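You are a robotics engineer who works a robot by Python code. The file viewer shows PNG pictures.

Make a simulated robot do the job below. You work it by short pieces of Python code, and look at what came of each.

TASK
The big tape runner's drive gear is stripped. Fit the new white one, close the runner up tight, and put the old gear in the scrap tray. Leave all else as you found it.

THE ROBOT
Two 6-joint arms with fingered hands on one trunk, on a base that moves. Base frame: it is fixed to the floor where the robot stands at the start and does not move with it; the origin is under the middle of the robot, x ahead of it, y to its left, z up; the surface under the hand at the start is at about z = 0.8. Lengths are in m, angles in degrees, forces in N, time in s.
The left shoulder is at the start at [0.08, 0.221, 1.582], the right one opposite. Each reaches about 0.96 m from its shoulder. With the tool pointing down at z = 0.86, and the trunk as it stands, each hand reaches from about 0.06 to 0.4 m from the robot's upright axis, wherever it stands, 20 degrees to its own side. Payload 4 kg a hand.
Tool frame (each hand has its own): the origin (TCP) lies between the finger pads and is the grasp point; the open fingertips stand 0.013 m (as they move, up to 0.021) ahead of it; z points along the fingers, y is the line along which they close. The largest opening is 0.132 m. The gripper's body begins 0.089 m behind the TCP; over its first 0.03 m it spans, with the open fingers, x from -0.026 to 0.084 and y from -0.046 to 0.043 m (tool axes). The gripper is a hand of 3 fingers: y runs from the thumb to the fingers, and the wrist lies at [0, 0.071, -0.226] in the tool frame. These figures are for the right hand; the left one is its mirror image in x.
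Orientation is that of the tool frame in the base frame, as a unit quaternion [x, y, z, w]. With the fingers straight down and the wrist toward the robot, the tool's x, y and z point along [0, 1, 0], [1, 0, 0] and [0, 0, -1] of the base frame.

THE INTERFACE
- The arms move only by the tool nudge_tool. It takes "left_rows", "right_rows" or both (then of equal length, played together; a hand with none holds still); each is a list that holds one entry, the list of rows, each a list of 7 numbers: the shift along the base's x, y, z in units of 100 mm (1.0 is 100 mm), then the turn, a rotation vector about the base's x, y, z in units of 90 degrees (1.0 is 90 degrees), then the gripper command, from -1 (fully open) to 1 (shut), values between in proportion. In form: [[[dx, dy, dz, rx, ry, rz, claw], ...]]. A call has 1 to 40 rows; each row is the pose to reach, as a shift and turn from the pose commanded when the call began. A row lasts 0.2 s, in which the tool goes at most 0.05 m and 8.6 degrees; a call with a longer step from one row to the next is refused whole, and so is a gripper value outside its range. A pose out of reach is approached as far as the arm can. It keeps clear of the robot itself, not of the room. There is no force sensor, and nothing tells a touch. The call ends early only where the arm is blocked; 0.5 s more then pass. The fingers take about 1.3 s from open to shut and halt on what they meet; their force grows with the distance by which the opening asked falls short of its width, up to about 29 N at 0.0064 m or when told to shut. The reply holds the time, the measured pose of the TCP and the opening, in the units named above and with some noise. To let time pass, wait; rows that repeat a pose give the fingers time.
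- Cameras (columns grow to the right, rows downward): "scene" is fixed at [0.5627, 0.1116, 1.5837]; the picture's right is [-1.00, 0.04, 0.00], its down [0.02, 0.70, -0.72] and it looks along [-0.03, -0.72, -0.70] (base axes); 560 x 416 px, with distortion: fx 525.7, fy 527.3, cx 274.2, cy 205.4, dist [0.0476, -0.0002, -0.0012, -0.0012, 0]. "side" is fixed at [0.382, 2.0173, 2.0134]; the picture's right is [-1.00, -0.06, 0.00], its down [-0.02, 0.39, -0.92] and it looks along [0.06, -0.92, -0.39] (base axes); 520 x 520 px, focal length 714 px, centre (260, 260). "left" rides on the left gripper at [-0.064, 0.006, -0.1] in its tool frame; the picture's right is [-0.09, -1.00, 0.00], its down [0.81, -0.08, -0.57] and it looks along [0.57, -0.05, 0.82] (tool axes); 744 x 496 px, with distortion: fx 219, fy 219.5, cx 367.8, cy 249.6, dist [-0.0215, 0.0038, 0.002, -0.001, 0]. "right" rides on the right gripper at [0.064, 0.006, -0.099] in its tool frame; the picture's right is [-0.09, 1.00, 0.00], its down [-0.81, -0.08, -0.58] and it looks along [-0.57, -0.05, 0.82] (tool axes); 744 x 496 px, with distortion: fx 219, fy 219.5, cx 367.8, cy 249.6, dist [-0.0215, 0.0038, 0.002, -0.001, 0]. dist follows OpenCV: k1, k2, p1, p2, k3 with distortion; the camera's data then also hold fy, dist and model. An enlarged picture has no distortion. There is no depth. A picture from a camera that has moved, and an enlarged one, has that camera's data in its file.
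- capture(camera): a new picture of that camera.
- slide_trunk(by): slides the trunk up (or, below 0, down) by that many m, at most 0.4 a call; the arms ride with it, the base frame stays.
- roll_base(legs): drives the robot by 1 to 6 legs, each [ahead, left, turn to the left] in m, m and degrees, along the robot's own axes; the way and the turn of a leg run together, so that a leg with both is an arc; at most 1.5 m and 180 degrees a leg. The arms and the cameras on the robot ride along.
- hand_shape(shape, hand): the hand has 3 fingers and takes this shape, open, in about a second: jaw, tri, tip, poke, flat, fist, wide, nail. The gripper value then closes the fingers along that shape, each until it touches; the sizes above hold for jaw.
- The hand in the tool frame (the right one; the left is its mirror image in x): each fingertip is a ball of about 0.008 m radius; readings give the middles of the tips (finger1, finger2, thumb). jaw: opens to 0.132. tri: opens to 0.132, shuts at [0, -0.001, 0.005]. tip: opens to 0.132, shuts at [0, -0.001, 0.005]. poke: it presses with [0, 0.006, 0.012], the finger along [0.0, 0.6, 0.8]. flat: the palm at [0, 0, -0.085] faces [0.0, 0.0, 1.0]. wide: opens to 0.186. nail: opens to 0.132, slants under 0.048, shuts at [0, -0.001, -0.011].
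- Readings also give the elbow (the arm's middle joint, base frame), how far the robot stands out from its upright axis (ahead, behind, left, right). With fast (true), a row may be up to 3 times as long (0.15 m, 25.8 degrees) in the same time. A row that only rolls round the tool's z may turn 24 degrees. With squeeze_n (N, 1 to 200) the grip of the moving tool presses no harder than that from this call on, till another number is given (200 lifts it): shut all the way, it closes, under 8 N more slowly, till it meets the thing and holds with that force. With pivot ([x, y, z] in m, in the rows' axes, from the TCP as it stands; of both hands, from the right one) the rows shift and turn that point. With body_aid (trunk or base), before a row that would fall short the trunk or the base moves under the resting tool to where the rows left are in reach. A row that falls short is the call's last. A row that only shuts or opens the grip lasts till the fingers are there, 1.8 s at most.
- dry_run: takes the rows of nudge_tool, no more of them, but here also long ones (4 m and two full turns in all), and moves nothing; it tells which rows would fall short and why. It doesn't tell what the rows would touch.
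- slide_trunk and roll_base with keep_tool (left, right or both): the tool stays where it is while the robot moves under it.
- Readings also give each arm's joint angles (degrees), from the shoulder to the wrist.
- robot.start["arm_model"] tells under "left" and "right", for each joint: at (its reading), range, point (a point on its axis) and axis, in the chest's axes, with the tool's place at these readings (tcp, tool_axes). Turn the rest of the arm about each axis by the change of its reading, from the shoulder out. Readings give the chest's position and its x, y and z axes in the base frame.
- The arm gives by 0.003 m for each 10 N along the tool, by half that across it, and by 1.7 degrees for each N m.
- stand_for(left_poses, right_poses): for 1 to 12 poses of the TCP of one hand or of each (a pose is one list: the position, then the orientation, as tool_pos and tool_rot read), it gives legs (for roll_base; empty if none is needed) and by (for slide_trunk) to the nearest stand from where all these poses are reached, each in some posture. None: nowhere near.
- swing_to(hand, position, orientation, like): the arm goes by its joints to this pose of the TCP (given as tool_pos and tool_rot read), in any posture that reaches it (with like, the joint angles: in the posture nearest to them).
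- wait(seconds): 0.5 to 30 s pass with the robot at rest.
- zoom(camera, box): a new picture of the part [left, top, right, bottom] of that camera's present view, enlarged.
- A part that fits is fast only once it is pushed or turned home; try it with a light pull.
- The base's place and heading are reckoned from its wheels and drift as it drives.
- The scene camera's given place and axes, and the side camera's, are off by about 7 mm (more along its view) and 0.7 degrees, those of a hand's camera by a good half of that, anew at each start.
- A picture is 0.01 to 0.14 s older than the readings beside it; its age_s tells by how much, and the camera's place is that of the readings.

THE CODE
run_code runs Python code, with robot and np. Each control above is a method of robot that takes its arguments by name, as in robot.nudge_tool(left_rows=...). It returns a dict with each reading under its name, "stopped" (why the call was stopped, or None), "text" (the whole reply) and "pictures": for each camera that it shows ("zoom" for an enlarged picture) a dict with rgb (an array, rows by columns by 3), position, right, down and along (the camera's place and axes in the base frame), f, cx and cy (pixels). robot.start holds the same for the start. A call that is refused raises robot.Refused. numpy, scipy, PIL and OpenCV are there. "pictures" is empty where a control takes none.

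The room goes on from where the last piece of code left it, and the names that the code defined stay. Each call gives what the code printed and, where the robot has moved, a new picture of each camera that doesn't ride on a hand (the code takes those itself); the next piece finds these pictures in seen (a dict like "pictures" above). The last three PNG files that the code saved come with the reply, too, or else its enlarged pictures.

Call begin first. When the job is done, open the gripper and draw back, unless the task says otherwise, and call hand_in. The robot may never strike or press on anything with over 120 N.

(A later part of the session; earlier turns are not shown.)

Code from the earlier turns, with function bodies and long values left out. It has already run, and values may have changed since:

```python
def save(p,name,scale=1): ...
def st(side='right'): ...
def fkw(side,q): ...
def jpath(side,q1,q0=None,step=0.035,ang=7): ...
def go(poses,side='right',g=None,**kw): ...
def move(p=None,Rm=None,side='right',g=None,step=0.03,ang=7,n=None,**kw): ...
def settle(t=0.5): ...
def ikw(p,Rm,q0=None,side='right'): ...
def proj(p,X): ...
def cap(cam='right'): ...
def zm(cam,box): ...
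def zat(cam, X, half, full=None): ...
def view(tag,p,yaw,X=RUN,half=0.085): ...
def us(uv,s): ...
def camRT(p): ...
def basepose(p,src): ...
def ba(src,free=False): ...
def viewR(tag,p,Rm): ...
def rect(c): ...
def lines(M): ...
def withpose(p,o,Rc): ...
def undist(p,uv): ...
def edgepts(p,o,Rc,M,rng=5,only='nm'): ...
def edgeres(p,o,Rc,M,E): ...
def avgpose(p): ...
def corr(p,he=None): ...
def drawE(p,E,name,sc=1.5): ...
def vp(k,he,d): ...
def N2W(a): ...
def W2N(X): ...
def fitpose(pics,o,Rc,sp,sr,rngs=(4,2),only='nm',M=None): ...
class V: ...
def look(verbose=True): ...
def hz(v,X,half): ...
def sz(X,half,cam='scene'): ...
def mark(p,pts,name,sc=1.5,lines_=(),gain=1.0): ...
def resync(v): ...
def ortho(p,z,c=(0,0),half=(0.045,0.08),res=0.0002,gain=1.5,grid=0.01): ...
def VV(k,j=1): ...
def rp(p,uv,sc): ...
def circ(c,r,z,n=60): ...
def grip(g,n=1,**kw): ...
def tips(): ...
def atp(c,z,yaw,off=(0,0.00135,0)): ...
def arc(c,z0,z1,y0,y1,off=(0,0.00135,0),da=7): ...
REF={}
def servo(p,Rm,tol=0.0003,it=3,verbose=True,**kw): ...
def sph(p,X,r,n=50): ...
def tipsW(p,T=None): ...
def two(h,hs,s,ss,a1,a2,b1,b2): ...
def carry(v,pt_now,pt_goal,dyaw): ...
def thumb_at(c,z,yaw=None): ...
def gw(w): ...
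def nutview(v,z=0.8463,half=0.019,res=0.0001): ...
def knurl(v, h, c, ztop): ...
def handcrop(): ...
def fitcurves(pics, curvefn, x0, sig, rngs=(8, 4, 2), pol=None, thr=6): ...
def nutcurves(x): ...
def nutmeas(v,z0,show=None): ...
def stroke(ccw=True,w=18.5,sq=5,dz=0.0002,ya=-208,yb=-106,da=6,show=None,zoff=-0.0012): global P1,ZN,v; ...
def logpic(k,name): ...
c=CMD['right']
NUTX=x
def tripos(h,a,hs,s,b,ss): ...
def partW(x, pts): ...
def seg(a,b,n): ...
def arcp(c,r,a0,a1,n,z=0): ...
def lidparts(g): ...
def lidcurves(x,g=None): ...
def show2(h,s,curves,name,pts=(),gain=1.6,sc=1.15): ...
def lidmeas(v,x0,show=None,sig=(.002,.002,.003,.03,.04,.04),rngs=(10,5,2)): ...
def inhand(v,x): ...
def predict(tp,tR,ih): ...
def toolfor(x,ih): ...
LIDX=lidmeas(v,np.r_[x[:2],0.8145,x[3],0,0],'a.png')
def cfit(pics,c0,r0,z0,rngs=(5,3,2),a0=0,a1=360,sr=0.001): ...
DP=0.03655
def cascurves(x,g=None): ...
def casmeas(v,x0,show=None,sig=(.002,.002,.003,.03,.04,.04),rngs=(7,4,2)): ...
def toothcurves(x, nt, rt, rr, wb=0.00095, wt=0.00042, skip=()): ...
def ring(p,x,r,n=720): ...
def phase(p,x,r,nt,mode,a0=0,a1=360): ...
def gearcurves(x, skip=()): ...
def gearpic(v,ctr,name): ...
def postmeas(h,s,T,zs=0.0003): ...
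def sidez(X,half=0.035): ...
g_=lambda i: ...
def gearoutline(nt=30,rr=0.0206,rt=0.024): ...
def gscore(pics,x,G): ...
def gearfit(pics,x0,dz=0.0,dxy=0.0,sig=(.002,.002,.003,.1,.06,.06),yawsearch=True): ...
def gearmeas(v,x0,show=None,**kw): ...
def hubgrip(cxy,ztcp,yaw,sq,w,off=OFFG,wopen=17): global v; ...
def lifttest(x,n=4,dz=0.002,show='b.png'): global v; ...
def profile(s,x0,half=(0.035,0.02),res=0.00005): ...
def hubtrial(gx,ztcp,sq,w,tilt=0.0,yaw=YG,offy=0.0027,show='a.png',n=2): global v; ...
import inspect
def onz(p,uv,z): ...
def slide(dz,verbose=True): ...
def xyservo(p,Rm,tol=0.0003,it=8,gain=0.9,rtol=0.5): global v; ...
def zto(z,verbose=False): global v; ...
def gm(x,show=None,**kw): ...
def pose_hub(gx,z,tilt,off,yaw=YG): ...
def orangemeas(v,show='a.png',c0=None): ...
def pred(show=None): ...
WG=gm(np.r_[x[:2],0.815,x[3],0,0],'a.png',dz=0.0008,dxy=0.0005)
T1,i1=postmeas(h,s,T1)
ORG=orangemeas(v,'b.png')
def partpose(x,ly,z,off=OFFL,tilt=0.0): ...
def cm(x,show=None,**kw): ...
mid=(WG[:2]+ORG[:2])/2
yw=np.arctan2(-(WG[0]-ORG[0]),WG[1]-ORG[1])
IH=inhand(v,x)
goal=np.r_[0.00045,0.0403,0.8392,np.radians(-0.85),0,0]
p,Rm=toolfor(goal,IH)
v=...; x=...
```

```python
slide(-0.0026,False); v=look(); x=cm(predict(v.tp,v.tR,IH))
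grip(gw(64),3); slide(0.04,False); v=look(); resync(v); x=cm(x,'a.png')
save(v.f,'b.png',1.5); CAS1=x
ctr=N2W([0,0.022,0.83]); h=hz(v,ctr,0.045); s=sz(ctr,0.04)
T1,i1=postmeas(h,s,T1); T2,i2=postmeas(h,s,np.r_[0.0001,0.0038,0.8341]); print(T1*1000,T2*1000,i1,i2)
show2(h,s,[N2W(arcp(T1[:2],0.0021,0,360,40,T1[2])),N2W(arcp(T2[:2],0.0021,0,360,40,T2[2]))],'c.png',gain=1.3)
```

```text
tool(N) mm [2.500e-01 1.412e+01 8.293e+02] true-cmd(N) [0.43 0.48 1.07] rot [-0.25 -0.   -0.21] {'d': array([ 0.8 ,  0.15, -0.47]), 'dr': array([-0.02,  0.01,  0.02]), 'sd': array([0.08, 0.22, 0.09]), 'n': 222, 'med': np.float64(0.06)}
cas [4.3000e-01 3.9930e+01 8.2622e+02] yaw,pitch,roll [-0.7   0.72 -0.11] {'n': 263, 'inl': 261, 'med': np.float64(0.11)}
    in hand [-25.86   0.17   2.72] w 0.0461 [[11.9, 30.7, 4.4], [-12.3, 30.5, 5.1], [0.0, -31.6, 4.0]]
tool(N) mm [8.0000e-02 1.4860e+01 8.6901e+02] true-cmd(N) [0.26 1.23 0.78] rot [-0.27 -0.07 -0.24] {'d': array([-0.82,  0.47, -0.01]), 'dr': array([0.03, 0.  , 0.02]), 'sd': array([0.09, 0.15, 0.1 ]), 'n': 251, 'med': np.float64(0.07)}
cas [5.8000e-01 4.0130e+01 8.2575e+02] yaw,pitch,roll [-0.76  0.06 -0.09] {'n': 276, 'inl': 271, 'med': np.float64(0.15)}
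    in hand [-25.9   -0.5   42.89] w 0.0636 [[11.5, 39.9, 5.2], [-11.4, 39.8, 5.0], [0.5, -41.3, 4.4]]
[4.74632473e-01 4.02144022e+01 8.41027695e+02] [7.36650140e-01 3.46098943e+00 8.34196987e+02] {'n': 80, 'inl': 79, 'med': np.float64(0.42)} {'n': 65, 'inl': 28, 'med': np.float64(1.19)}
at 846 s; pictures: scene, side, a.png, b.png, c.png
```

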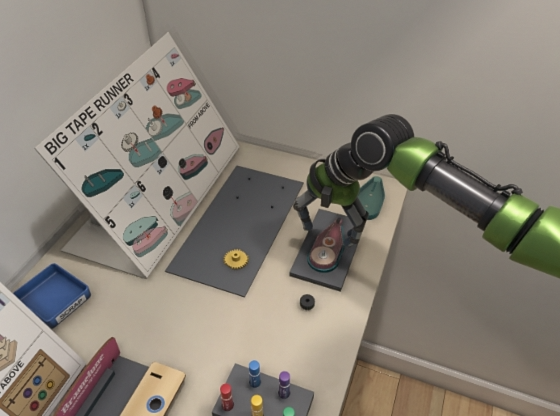

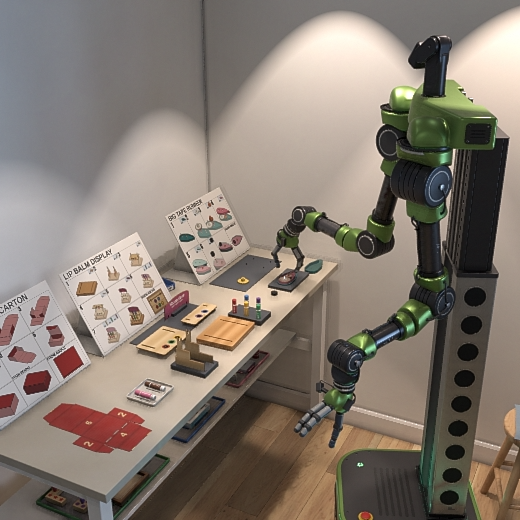

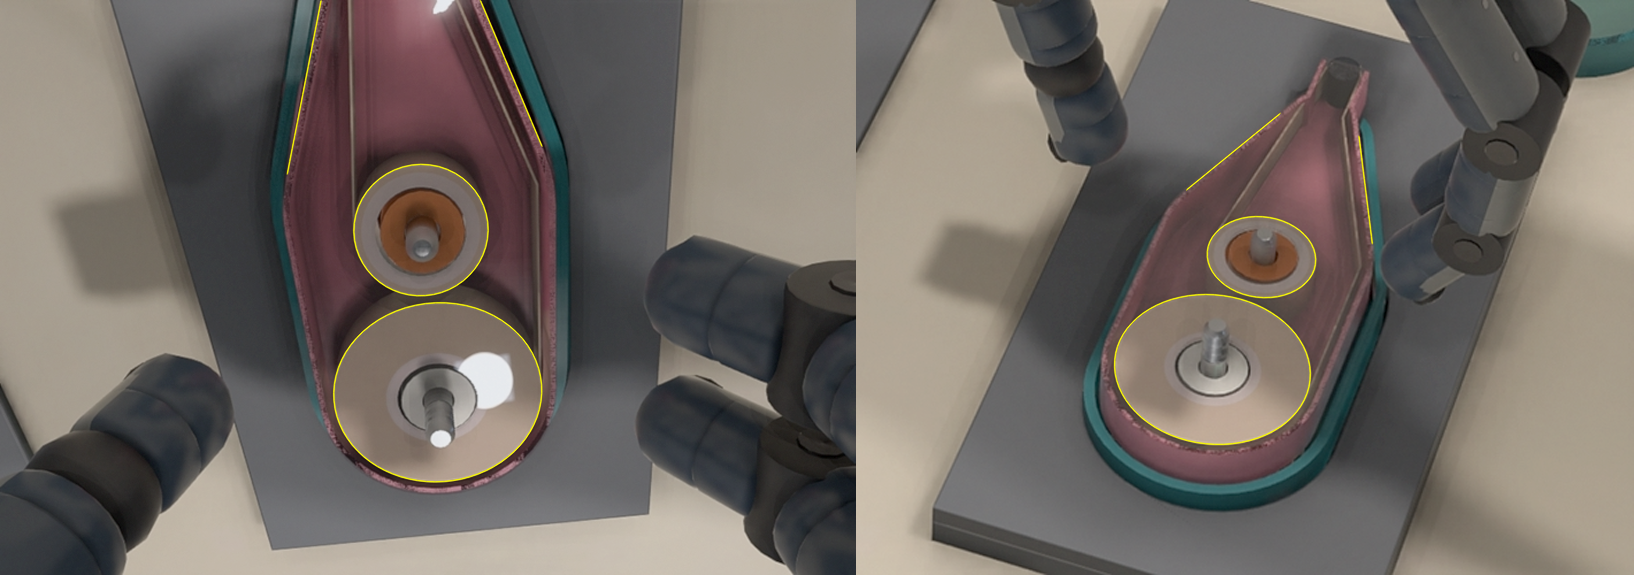

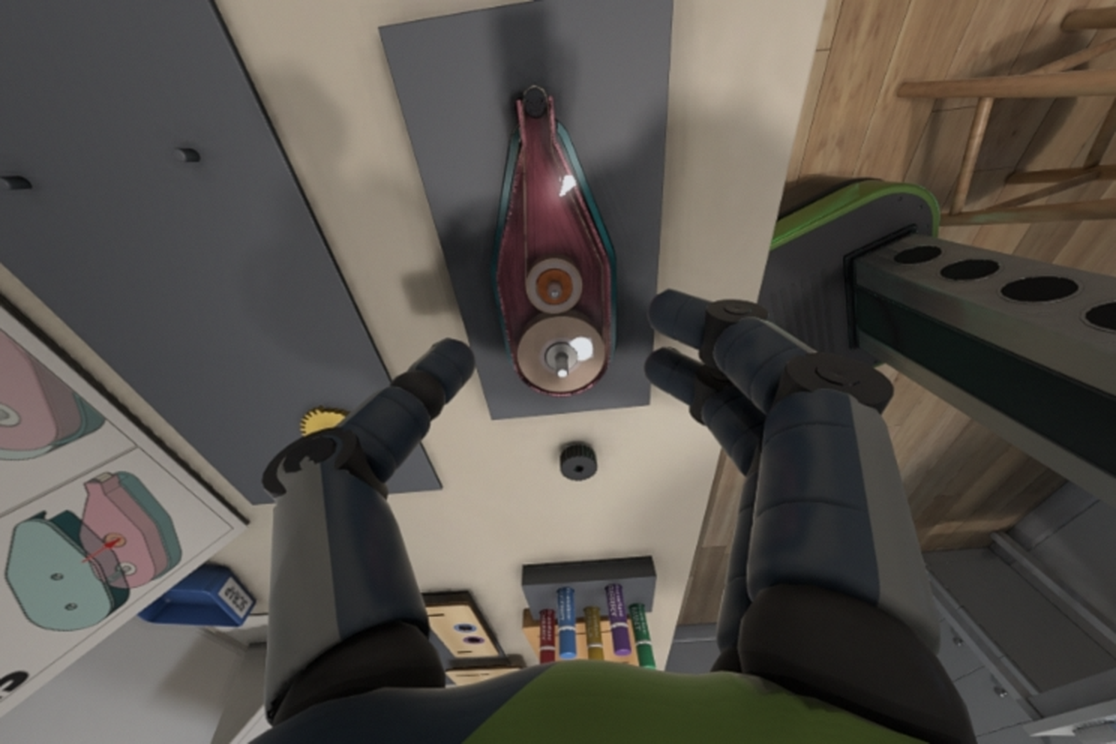

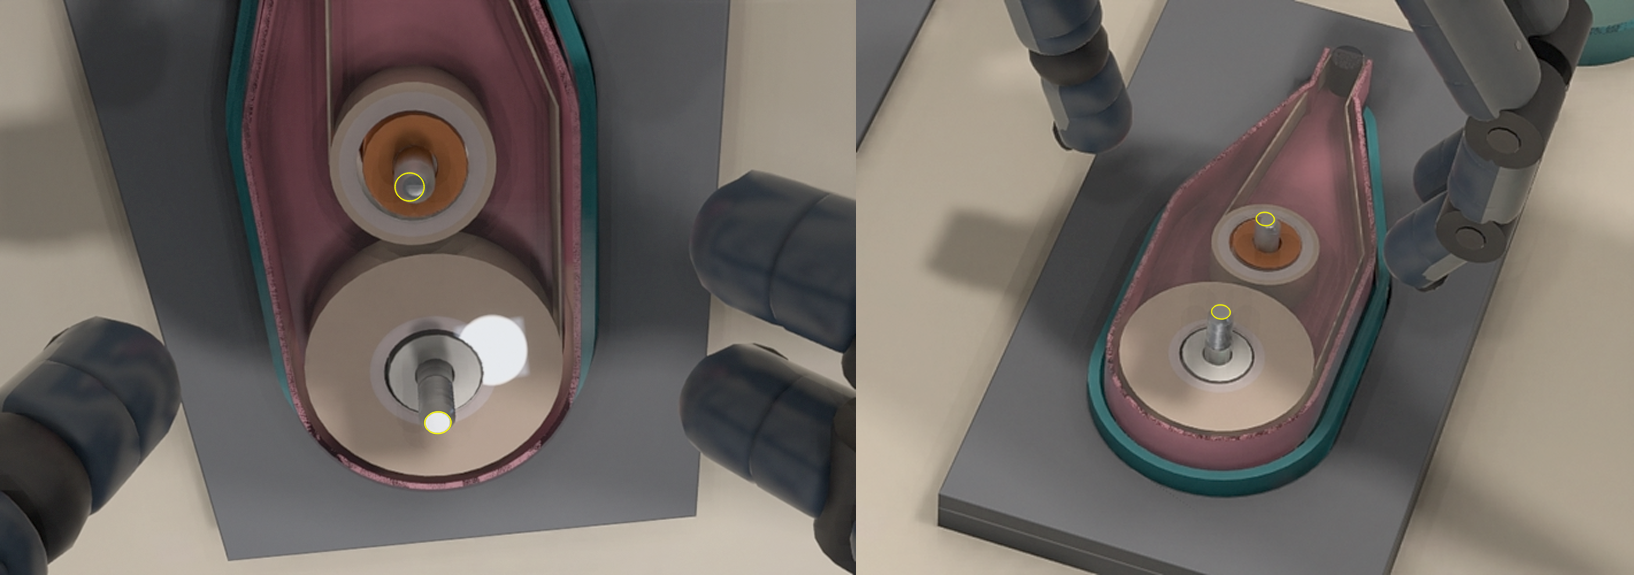

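```python
h=hz(v,N2W([0,0.0037,0.832]),0.008); s=sz(N2W([0,0.0037,0.832]),0.012)
T2=np.r_[0.0,0.0037,0.8340]
show2(h,s,[N2W(arcp(T2[:2],0.0015,0,360,40,T2[2])),N2W(arcp(T2[:2],0.003,0,360,40,0.8315)),N2W(arcp(T2[:2],0.003,0,360,40,0.8262))],'b.png',gain=1.3)
move(c['p']+[0,0,0.008],step=0.01)
p,Rm=partpose(LIDX,-0.030,0.875); move(p,Rm,step=0.02,g=gw(70)); move(p-[0,0,0.02],Rm,step=0.008); settle(); v=look()
lx=lidmeas(v,LIDX,'a.png'); st()
```

```text
tool(N) mm [ -42.04 -162.62  854.86] true-cmd(N) [ 0.08 -0.12 -0.14] rot [ 0.01  0.32 -0.23] {'d': array([-0.55, -0.29, -0.07]), 'dr': array([ 0.01,  0.09, -0.  ]), 'sd': array([0.11, 0.2 , 0.18]), 'n': 378, 'med': np.float64(0.05)}
lid [ -41.42 -132.38  814.17] yaw,pitch,roll [-0.64  0.34 -0.43] {'n': 201, 'inl': 195, 'med': np.float64(0.2)}
right meas [ 0.3307 -0.6957  0.8549] err mm [-0.4  0.  -0.1] rot err [ 0.13  0.22 -0.15] w 0.0688 q [67.3, 16.1, 0.0, 75.2, 29.4, -63.4, 129.9] chest [0.0014, -0.0008, 1.4615] t 850.9
at 851 s; pictures: scene, side, b.png, a.png
```

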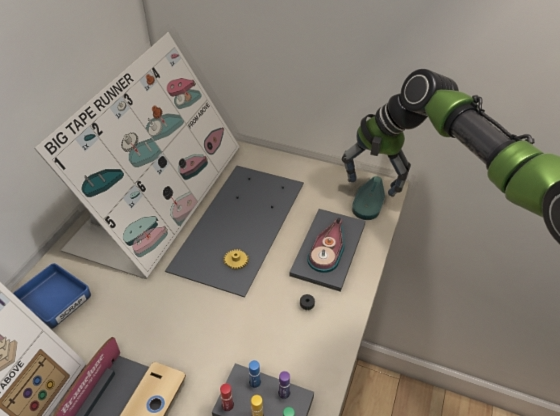

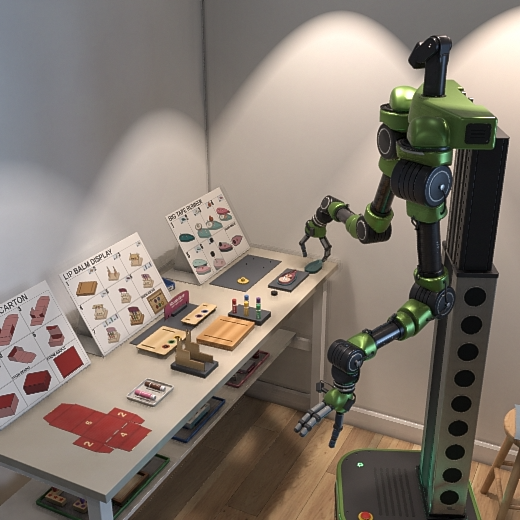

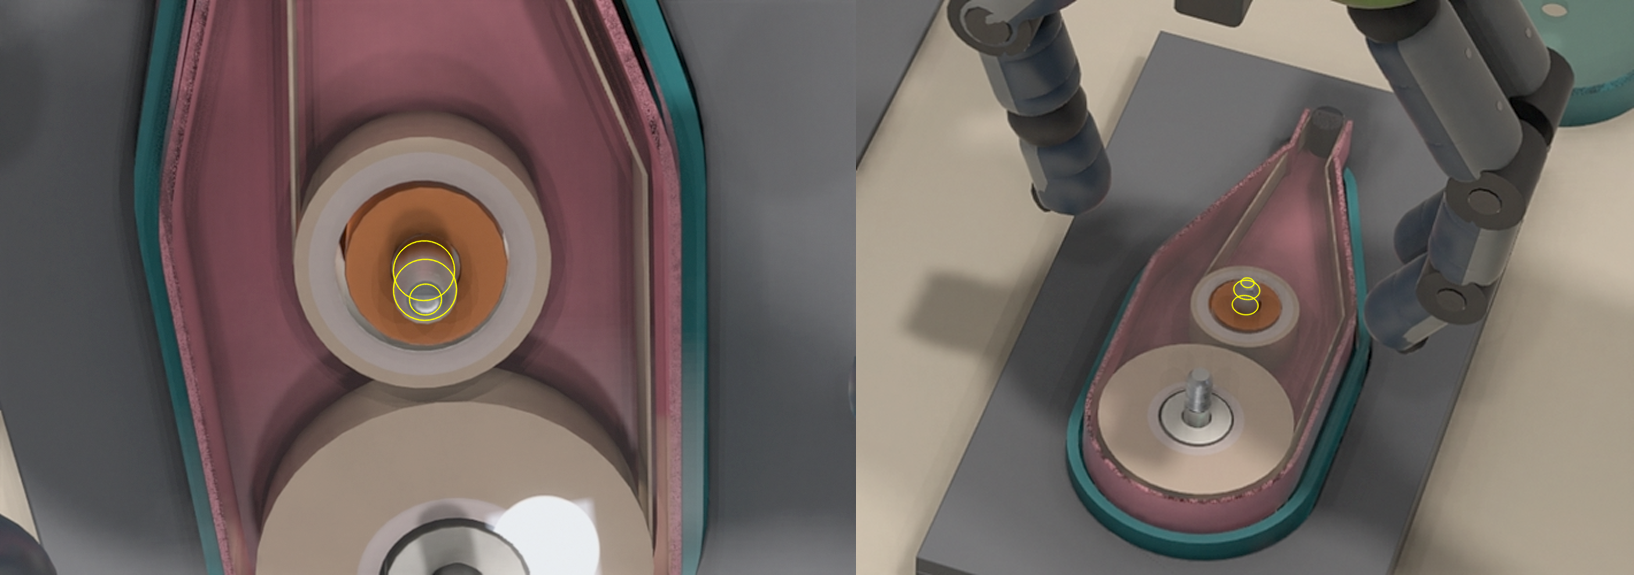

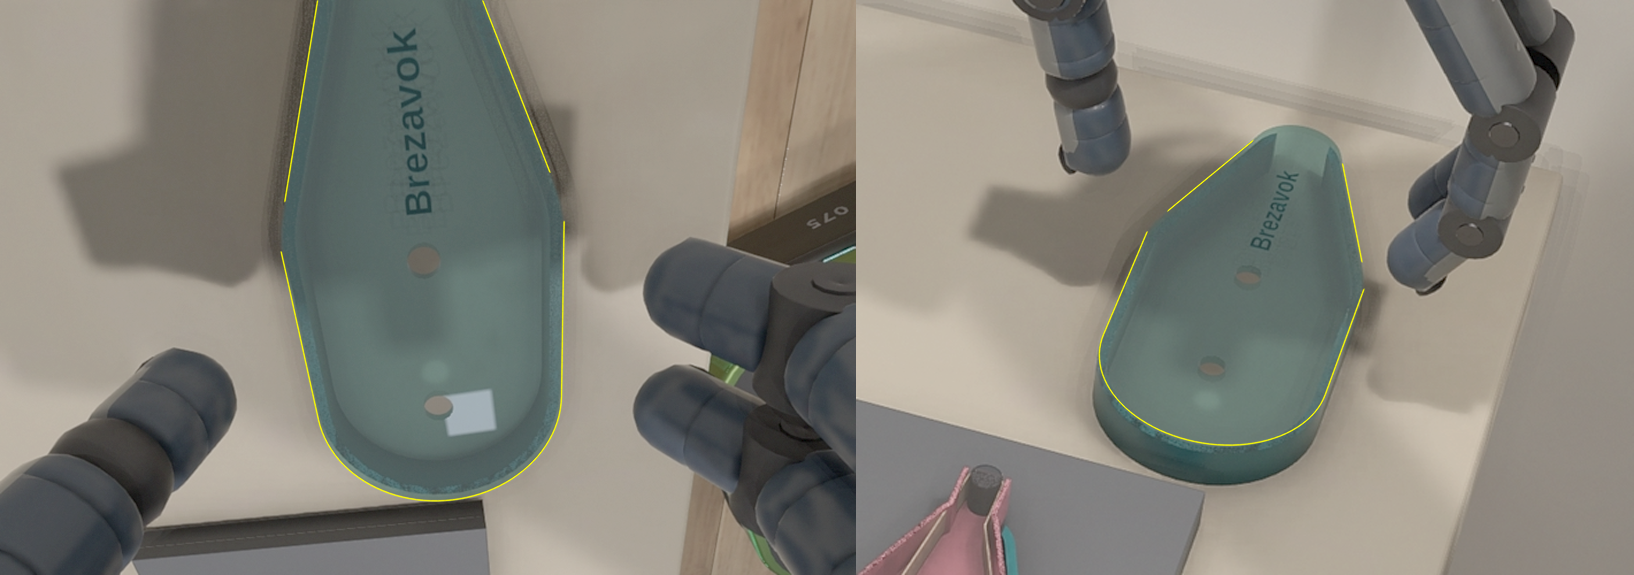

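```python
def lm(x,show=None,extra=True,**kw):
    x=lidmeas(v,x,None,**kw); print('    in hand',(inhand(v,x)[0]*1000).round(2),end=' '); tips()
    if show:
        ctr=partW(x,[[0,-0.02,0]])[0]; h=hz(v,ctr,0.04); s=sz(ctr,0.04)
        show2(h,s,[c_[0] for c_ in lidcurves(x)]+[partW(x,arcp((0,0),0.0035,0,360,40)),partW(x,arcp((0,-DP),0.0035,0,360,40))],show)
    return x
p,Rm=partpose(lx,-0.030,0.83,tilt=-0.4)
resync(v); move(np.r_[p[:2],c['p'][2]],Rm,g=gw(68)); settle(); v=look(False); zto(0.83); xyservo(p,Rm,tol=0.0005,it=5)
zto(0.818); grip(gw(62),2,squeeze_n=5); zto(0.8146); lx=lm(lx,'a.png')
grip(gw(57.5),2); grip(gw(52),2); settle(); v=look(); lx=lm(lx)
slide(0.007); v=look(); x=lm(lx+[0,0,0.006,0,0,0],'b.png',rngs=(14,7,4,2),sig=(.002,.002,.005,.03,.08,.08))
```

```text
tool(N) mm [ -42.55 -163.14  830.49] true-cmd(N) [-0.52 -0.77  0.3 ] rot [0.05 0.01 0.31] {'d': array([-0.07,  0.04,  0.21]), 'dr': array([0.  , 0.08, 0.03]), 'sd': array([0.11, 0.2 , 0.17]), 'n': 313, 'med': np.float64(0.06)}
xyservo err [ 0.46 -0.09  0.1 ] rot [0.07 0.02 0.31] it 1
tool(N) mm [ -41.05 -161.97  818.13] true-cmd(N) [ 0.48 -0.27  0.04] rot [0.04 0.05 0.29] {'d': array([ 0.53, -0.65, -0.19]), 'dr': array([-0.02,  0.09, -0.03]), 'sd': array([0.11, 0.19, 0.16]), 'n': 283, 'med': np.float64(0.06)}
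tool(N) mm [ -41.07 -162.53  814.49] true-cmd(N) [ 0.46 -0.83 -0.07] rot [0.01 0.01 0.28] {'d': array([-1.35, -0.4 , -0.01]), 'dr': array([0.02, 0.11, 0.  ]), 'sd': array([0.11, 0.19, 0.15]), 'n': 263, 'med': np.float64(0.07)}
lid [ -41.4  -132.77  814.35] yaw,pitch,roll [-0.72  0.46 -0.37] {'n': 202, 'inl': 185, 'med': np.float64(0.24)}
    in hand [-29.76   0.51   0.14] w 0.062 [[11.6, 39.3, 5.2], [-11.5, 39.2, 4.4], [-0.1, -39.9, 3.3]]
tool(N) mm [ -41.24 -162.52  814.54] true-cmd(N) [ 0.29 -0.82 -0.02] rot [ 0.06 -0.    0.34] {'d': array([-1.25, -0.45, -0.06]), 'dr': array([-0.06,  0.08,  0.03]), 'sd': array([0.11, 0.2 , 0.16]), 'n': 256, 'med': np.float64(0.07)}
lid [ -40.77 -132.68  814.16] yaw,pitch,roll [-0.8   0.41 -0.15] {'n': 198, 'inl': 186, 'med': np.float64(0.19)}
    in hand [-29.85  -0.32   0.41] w 0.054 [[11.0, 35.5, 5.5], [-12.3, 34.9, 4.7], [-0.4, -36.1, 4.7]]
slide 0.007 dt 0.7 chest [0.0018, -0.0012, 1.4253]
tool(N) mm [ -41.54 -162.27  820.29] true-cmd(N) [-0.   -0.57 -1.27] rot [0.08 0.01 0.32] {'d': array([ 0.04, -0.53, -0.07]), 'dr': array([-0.06,  0.13, -0.01]), 'sd': array([0.11, 0.19, 0.16]), 'n': 291, 'med': np.float64(0.06)}
lid [ -41.01 -132.8   820.02] yaw,pitch,roll [-0.84  0.69 -0.42] {'n': 198, 'inl': 186, 'med': np.float64(0.25)}
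    in hand [-29.47  -0.36   0.31] w 0.054 [[11.0, 35.5, 5.5], [-12.3, 34.9, 4.7], [-0.4, -36.1, 4.7]]
at 859 s; pictures: scene, side, a.png, b.png
```

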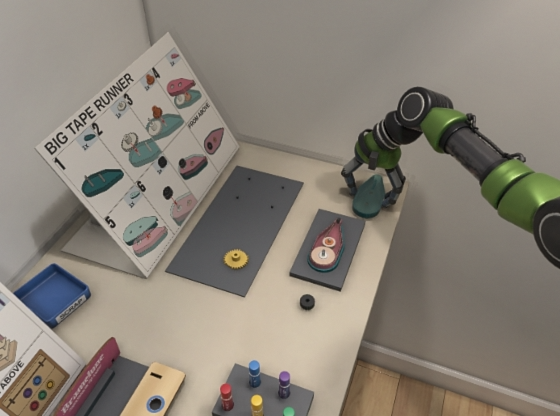

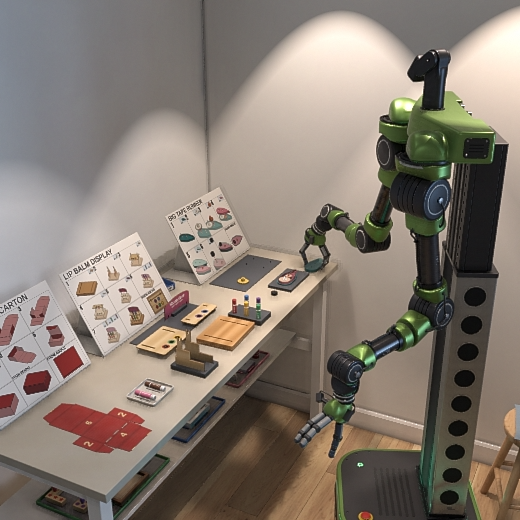

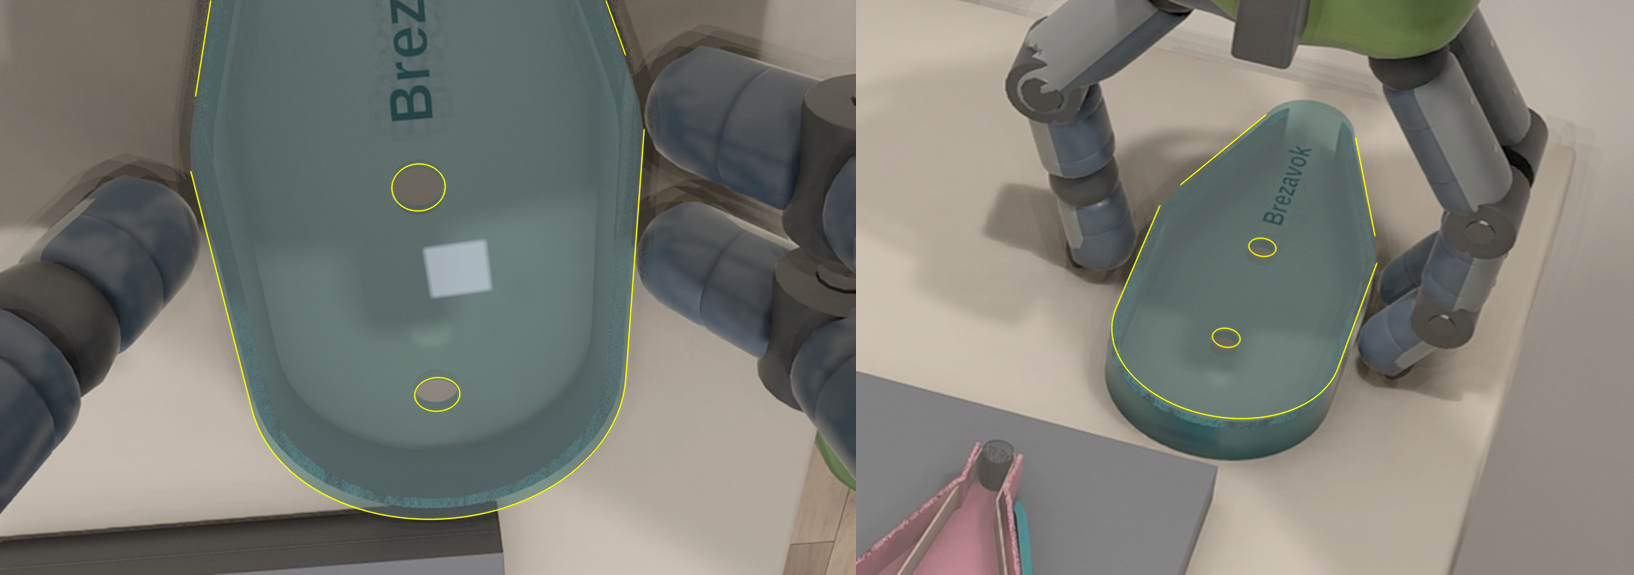

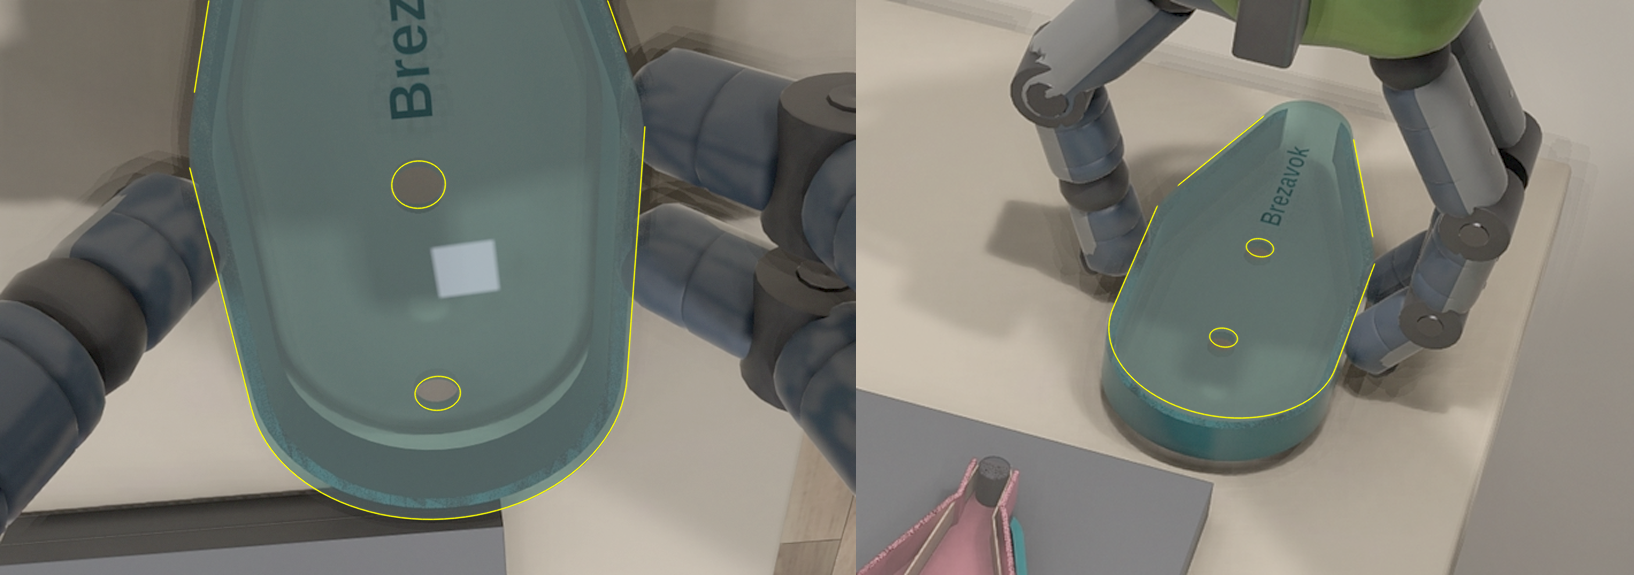

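```python
slide(0.043); v=look(); x=lm(x+[0,0,0.043,0,0,0]); 
IH=inhand(v,x); resync(v)
goal=np.r_[T1[0],T1[1],0.862,np.arctan2(-(T1[0]-T2[0]),T1[1]-T2[1]),np.radians(0.3),np.radians(-0.3)]; print(goal)
p,Rm=toolfor(goal,IH); move(p,Rm,step=0.010); settle(); v=look()
x=lm(predict(v.tp,v.tR,IH),'a.png')
```

```text
slide 0.043 dt 1.2 chest [0.001, -0.0013, 1.4716]
tool(N) mm [ -41.68 -162.32  863.74] true-cmd(N) [-0.15 -0.61 -0.82] rot [ 0.04 -0.02  0.27] {'d': array([-0.81, -0.64, -0.07]), 'dr': array([ 0.02,  0.09, -0.02]), 'sd': array([0.12, 0.21, 0.2 ]), 'n': 357, 'med': np.float64(0.06)}
lid [ -41.03 -132.16  863.21] yaw,pitch,roll [-0.88 -0.05 -0.25] {'n': 195, 'inl': 185, 'med': np.float64(0.17)}
    in hand [-30.16  -0.46   0.54] w 0.054 [[11.0, 35.5, 5.5], [-12.3, 34.9, 4.7], [-0.4, -36.1, 4.7]]
[ 4.74632473e-04  4.02144022e-02  8.62000000e-01 -1.29977684e-02
  5.23598776e-03 -5.23598776e-03]
tool(N) mm [3.000e-01 1.025e+01 8.627e+02] true-cmd(N) [0.41 0.2  0.36] rot [ 0.23 -0.15 -0.1 ] {'d': array([-0.45, -0.4 , -0.24]), 'dr': array([ 0.01,  0.02, -0.01]), 'sd': array([0.09, 0.14, 0.12]), 'n': 225, 'med': np.float64(0.05)}
lid [  1.03  40.2  862.59] yaw,pitch,roll [-0.93  0.54 -0.02] {'n': 195, 'inl': 182, 'med': np.float64(0.18)}
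    in hand [-29.95  -0.55   0.44] w 0.054 [[11.0, 35.5, 5.5], [-12.3, 34.9, 4.7], [-0.4, -36.1, 4.7]]
at 865 s; pictures: scene, side, a.png
```

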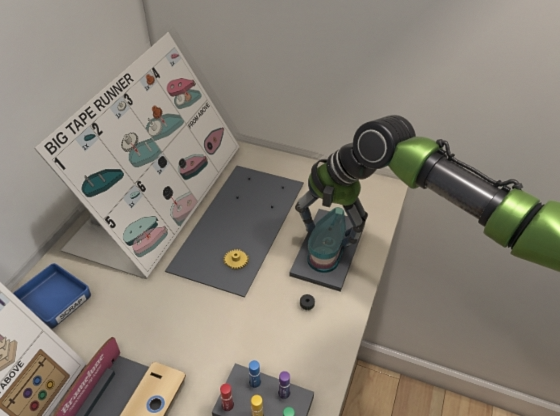

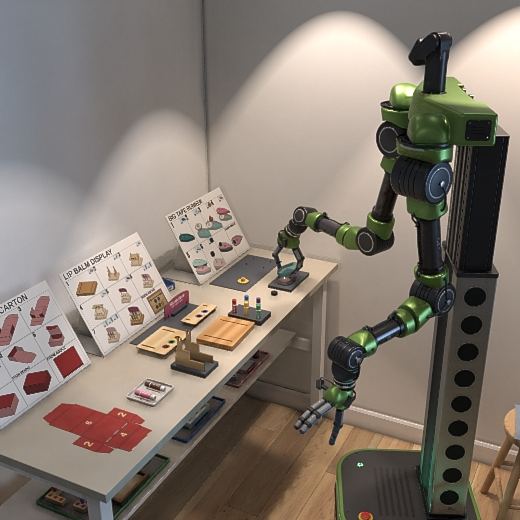

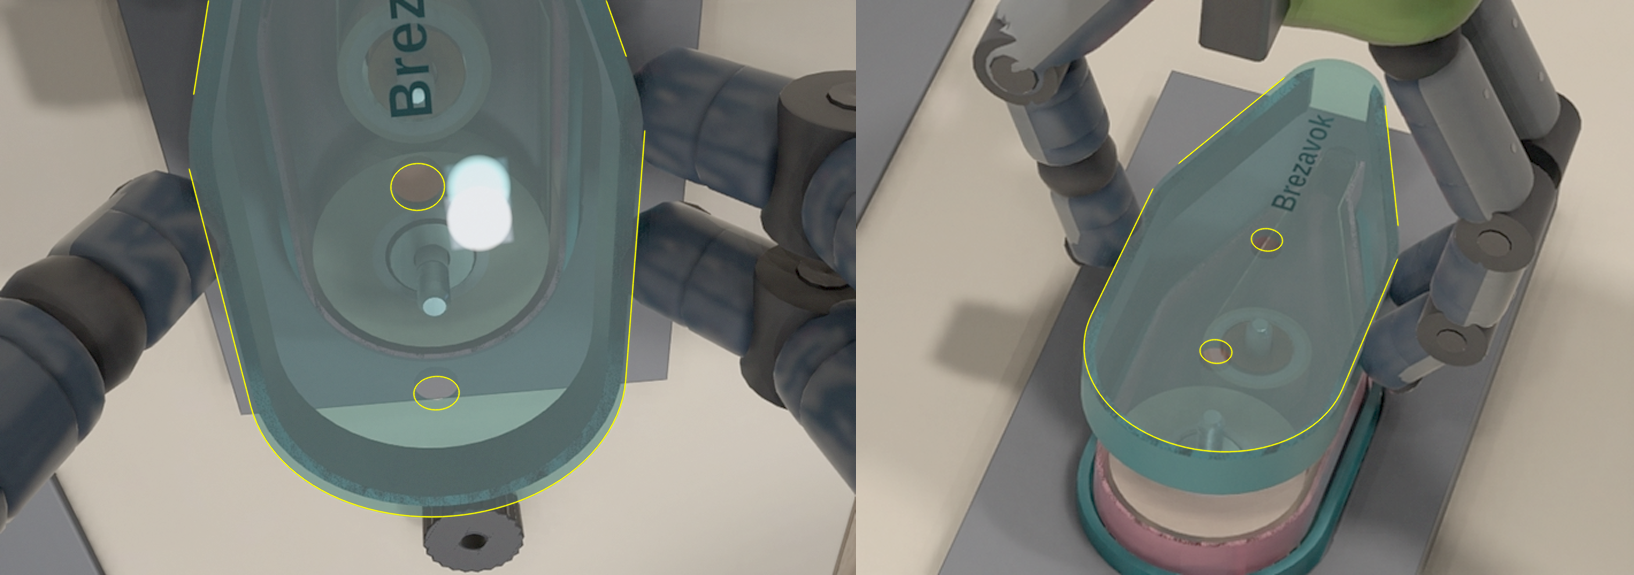

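```python
IH=inhand(v,x)
goal[2]=0.8462; goal[4]=np.radians(0.15); goal[5]=0; p,Rm=toolfor(goal,IH)
zto(p[2]); xyservo(p,Rm,tol=0.0003,it=8,rtol=0.3)
x=lm(predict(v.tp,v.tR,IH),'a.png')
```

```text
tool(N) mm [6.5000e-01 1.0300e+01 8.4658e+02] true-cmd(N) [0.75 0.24 0.42] rot [ 0.19 -0.15 -0.11] {'d': array([ 0.2 ,  0.1 , -0.35]), 'dr': array([0.04, 0.03, 0.02]), 'sd': array([0.11, 0.26, 0.11]), 'n': 211, 'med': np.float64(0.05)}
xyservo err [0.36 0.23 0.13] rot [-0.11 -0.02 -0.16] it 8
lid [  0.92  40.43 846.31] yaw,pitch,roll [-0.91 -0.02 -0.06] {'n': 197, 'inl': 188, 'med': np.float64(0.13)}
    in hand [-29.94  -0.55   0.4 ] w 0.054 [[11.0, 35.5, 5.5], [-12.3, 34.9, 4.7], [-0.4, -36.1, 4.7]]
at 873 s; pictures: scene, side, a.png
```

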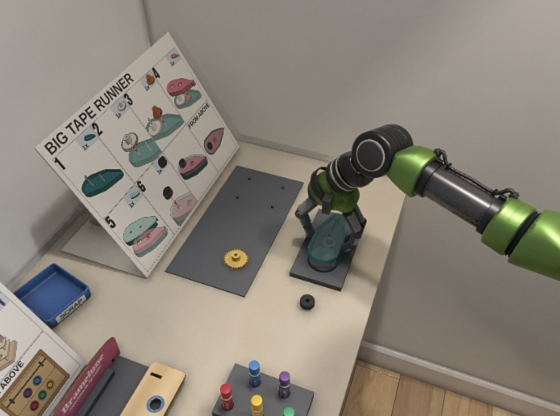

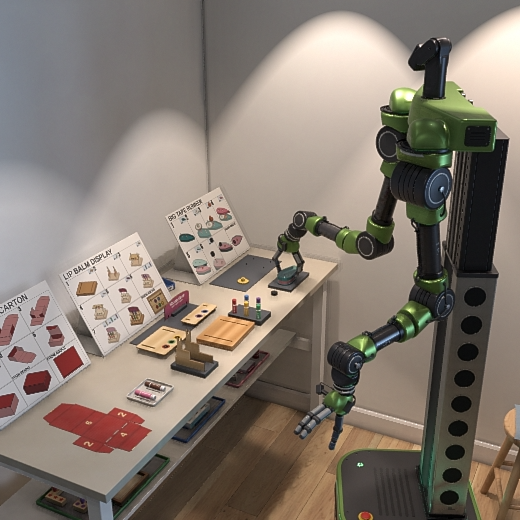

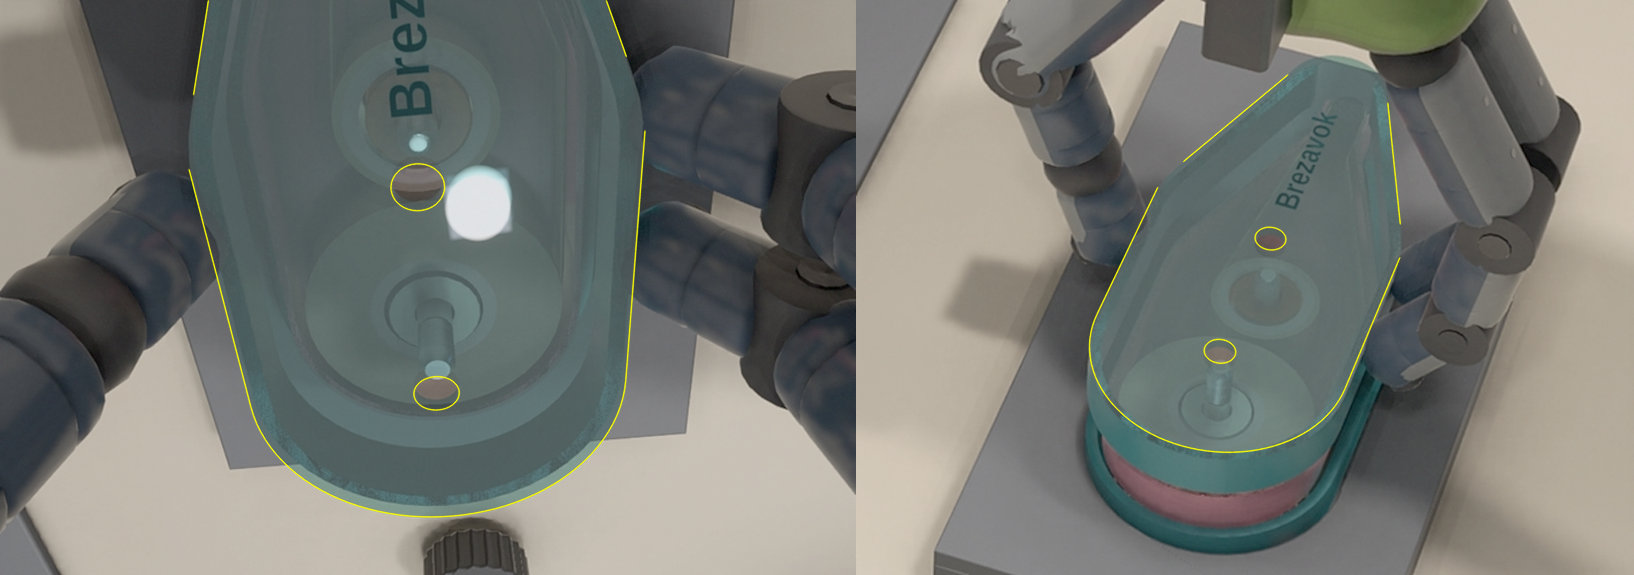

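```python
for dz in [-0.004,-0.002,-0.003,-0.003]:
    slide(dz,False); v=look(); xp=predict(v.tp,v.tR,IH); x=lm(xp,'a.png')
    if abs(x[2]-xp[2])>0.0008 or abs(x[4]-xp[4])>np.radians(1.4): print('shift'); break
```

```text
tool(N) mm [2.5000e-01 1.0410e+01 8.4284e+02] true-cmd(N) [-0.41  0.61  0.68] rot [-0.13 -0.32 -0.25] {'d': array([-0.19, -0.03, -0.74]), 'dr': array([0.03, 0.01, 0.  ]), 'sd': array([0.1 , 0.25, 0.1 ]), 'n': 215, 'med': np.float64(0.07)}
lid [  0.96  40.4  842.48] yaw,pitch,roll [-0.93 -0.09 -0.13] {'n': 196, 'inl': 192, 'med': np.float64(0.14)}
    in hand [-29.99  -0.54   0.41] w 0.054 [[11.0, 35.5, 5.5], [-12.3, 34.9, 4.7], [-0.4, -36.1, 4.7]]
tool(N) mm [3.3000e-01 1.0190e+01 8.4087e+02] true-cmd(N) [-0.34  0.39  0.71] rot [-0.14 -0.3  -0.23] {'d': array([ 0.14,  0.02, -0.6 ]), 'dr': array([ 0.03, -0.  ,  0.02]), 'sd': array([0.1 , 0.24, 0.1 ]), 'n': 217, 'med': np.float64(0.06)}
lid [  0.99  40.03 840.54] yaw,pitch,roll [-0.85  0.12 -0.17] {'n': 197, 'inl': 190, 'med': np.float64(0.14)}
    in hand [-29.84  -0.5    0.38] w 0.054 [[11.0, 35.5, 5.5], [-12.3, 34.9, 4.7], [-0.4, -36.1, 4.7]]
tool(N) mm [3.7000e-01 1.0300e+01 8.3777e+02] true-cmd(N) [-0.29  0.5   0.61] rot [-0.14 -0.32 -0.2 ] {'d': array([-0.32,  0.05,  0.1 ]), 'dr': array([ 0.04,  0.08, -0.02]), 'sd': array([0.1 , 0.24, 0.1 ]), 'n': 225, 'med': np.float64(0.06)}
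lid [  1.05  40.16 837.38] yaw,pitch,roll [-0.86  0.27 -0.09] {'n': 197, 'inl': 191, 'med': np.float64(0.2)}
    in hand [-29.87  -0.53   0.45] w 0.054 [[11.0, 35.5, 5.5], [-12.3, 34.9, 4.7], [-0.4, -36.1, 4.7]]
tool(N) mm [2.6000e-01 1.0430e+01 8.3494e+02] true-cmd(N) [-0.41  0.63  0.78] rot [-0.1  -0.29 -0.22] {'d': array([ 0.44,  0.19, -0.42]), 'dr': array([0.02, 0.07, 0.03]), 'sd': array([0.1 , 0.24, 0.1 ]), 'n': 215, 'med': np.float64(0.06)}
lid [  0.95  40.29 834.61] yaw,pitch,roll [-0.89  0.21  0.02] {'n': 194, 'inl': 187, 'med': np.float64(0.16)}
    in hand [-29.86  -0.54   0.4 ] w 0.054 [[11.0, 35.5, 5.5], [-12.3, 34.9, 4.7], [-0.4, -36.1, 4.7]]
at 876 s; pictures: scene, side, a.png
```

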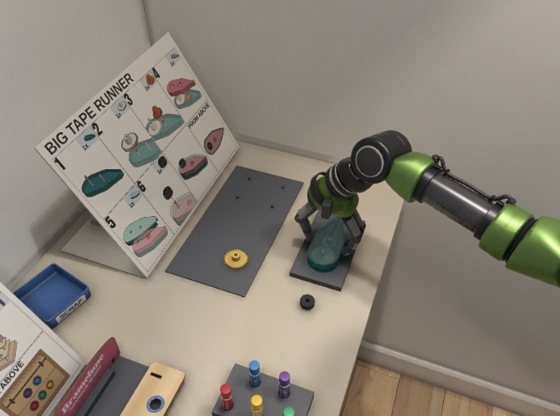

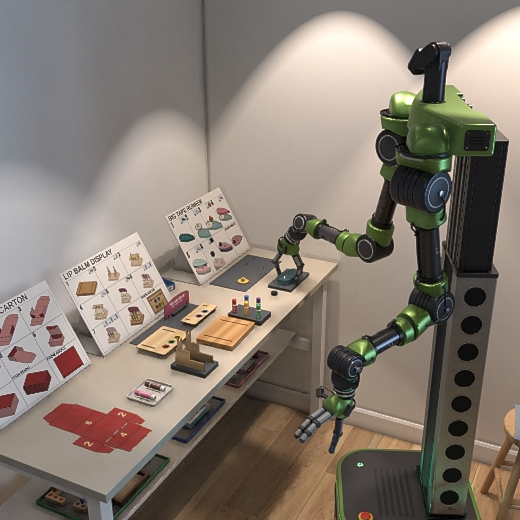

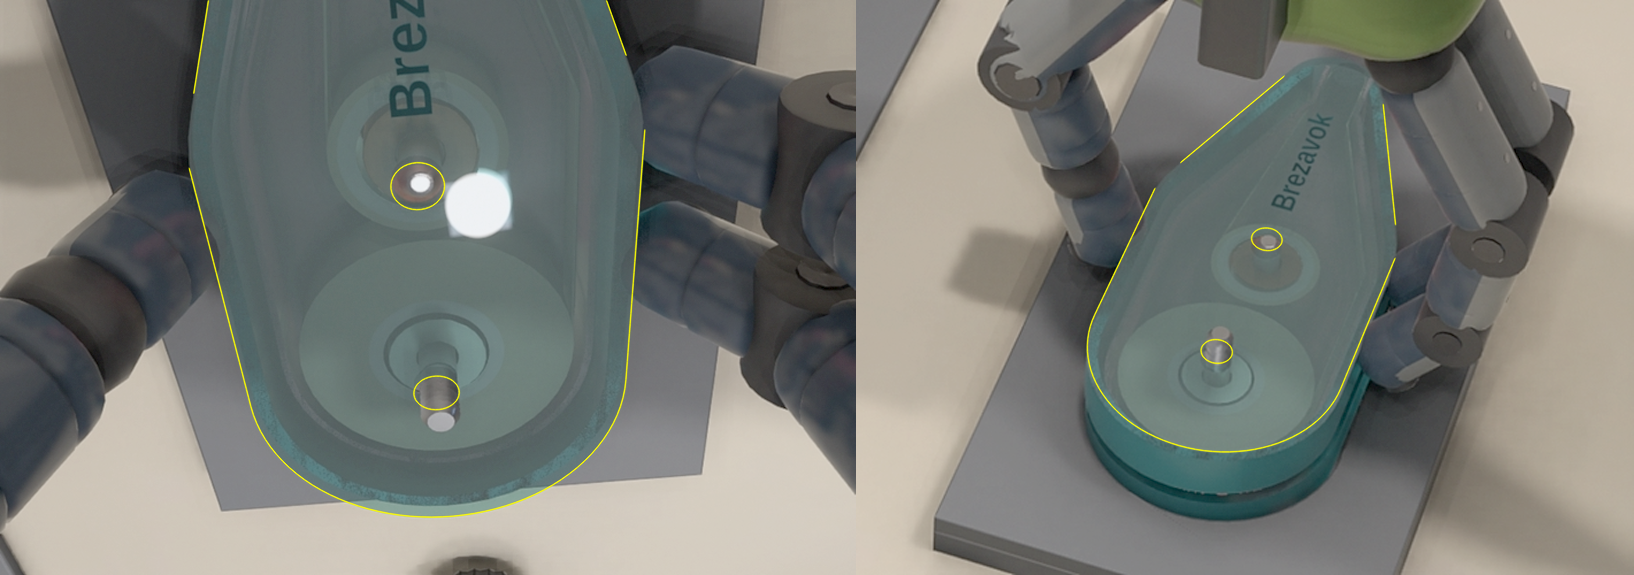

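```python
for dz in [-0.002,-0.0026]:
    slide(dz,False); v=look(); xp=predict(v.tp,v.tR,IH); x=lm(xp)
slide(0.0008,False); grip(gw(70),3); slide(0.04,False); v=look(); resync(v); x=lm(x,'a.png'); LID1=x
print(type(REF), REF.keys() if isinstance(REF,dict) else len(REF))
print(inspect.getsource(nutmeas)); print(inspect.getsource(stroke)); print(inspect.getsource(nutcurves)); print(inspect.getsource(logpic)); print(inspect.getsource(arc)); print(NUTX)
```

```text
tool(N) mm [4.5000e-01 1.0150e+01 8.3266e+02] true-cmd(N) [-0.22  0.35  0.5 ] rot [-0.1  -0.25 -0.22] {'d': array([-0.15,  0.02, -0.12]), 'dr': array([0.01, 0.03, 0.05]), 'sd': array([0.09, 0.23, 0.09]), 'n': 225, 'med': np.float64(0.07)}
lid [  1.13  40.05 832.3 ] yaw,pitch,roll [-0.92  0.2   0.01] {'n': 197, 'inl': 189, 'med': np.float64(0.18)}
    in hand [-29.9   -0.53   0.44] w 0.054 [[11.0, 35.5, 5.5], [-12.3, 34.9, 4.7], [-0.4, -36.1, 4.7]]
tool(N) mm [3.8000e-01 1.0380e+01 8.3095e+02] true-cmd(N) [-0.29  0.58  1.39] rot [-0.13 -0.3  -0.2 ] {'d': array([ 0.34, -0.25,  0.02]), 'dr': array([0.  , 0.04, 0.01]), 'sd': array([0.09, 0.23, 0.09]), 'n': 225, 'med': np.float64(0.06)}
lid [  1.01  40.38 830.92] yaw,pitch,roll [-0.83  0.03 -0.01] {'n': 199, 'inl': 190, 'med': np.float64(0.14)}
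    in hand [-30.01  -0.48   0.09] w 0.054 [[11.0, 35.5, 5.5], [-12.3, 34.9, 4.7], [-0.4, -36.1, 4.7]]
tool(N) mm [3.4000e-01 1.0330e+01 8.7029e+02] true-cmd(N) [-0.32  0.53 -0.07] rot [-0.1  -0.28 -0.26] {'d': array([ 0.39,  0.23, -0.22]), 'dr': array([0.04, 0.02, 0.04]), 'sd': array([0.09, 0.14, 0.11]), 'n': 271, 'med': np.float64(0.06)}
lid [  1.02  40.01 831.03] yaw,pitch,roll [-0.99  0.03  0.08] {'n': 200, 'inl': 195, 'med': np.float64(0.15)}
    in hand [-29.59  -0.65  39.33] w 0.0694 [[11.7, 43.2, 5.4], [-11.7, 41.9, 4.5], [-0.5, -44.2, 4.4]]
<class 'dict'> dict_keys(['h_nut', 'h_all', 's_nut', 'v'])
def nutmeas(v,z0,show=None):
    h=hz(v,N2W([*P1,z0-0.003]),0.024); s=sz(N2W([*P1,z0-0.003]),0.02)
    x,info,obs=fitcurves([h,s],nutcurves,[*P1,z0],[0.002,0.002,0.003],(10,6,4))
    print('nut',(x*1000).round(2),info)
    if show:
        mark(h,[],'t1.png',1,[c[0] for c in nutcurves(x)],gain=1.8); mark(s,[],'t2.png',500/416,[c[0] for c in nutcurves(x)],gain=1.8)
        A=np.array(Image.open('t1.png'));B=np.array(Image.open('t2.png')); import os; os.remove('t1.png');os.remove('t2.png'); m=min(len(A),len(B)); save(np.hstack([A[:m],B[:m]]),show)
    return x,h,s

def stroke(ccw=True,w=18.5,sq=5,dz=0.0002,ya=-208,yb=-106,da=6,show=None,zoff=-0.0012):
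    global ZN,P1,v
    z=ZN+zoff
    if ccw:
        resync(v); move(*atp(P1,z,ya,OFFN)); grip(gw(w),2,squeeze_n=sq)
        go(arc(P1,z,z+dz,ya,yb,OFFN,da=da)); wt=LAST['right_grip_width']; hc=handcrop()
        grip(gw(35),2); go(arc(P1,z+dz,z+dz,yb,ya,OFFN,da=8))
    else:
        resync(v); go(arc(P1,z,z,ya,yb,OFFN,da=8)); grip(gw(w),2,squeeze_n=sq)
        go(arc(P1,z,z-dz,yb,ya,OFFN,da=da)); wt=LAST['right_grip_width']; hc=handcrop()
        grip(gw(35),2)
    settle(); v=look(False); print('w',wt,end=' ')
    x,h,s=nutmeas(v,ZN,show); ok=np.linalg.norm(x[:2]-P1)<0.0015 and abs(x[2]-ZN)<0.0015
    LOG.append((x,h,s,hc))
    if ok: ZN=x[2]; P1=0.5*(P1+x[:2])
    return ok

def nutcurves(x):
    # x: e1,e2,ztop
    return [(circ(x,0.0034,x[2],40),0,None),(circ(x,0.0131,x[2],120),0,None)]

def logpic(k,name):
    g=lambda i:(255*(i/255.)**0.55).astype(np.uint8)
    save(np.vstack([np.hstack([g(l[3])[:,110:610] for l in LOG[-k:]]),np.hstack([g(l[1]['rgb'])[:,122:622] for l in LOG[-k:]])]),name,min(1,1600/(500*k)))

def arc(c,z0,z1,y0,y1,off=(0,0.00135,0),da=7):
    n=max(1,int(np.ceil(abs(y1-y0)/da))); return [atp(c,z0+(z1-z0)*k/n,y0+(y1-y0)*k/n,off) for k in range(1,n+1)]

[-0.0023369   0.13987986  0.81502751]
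at 881 s; pictures: scene, side, a.png
```

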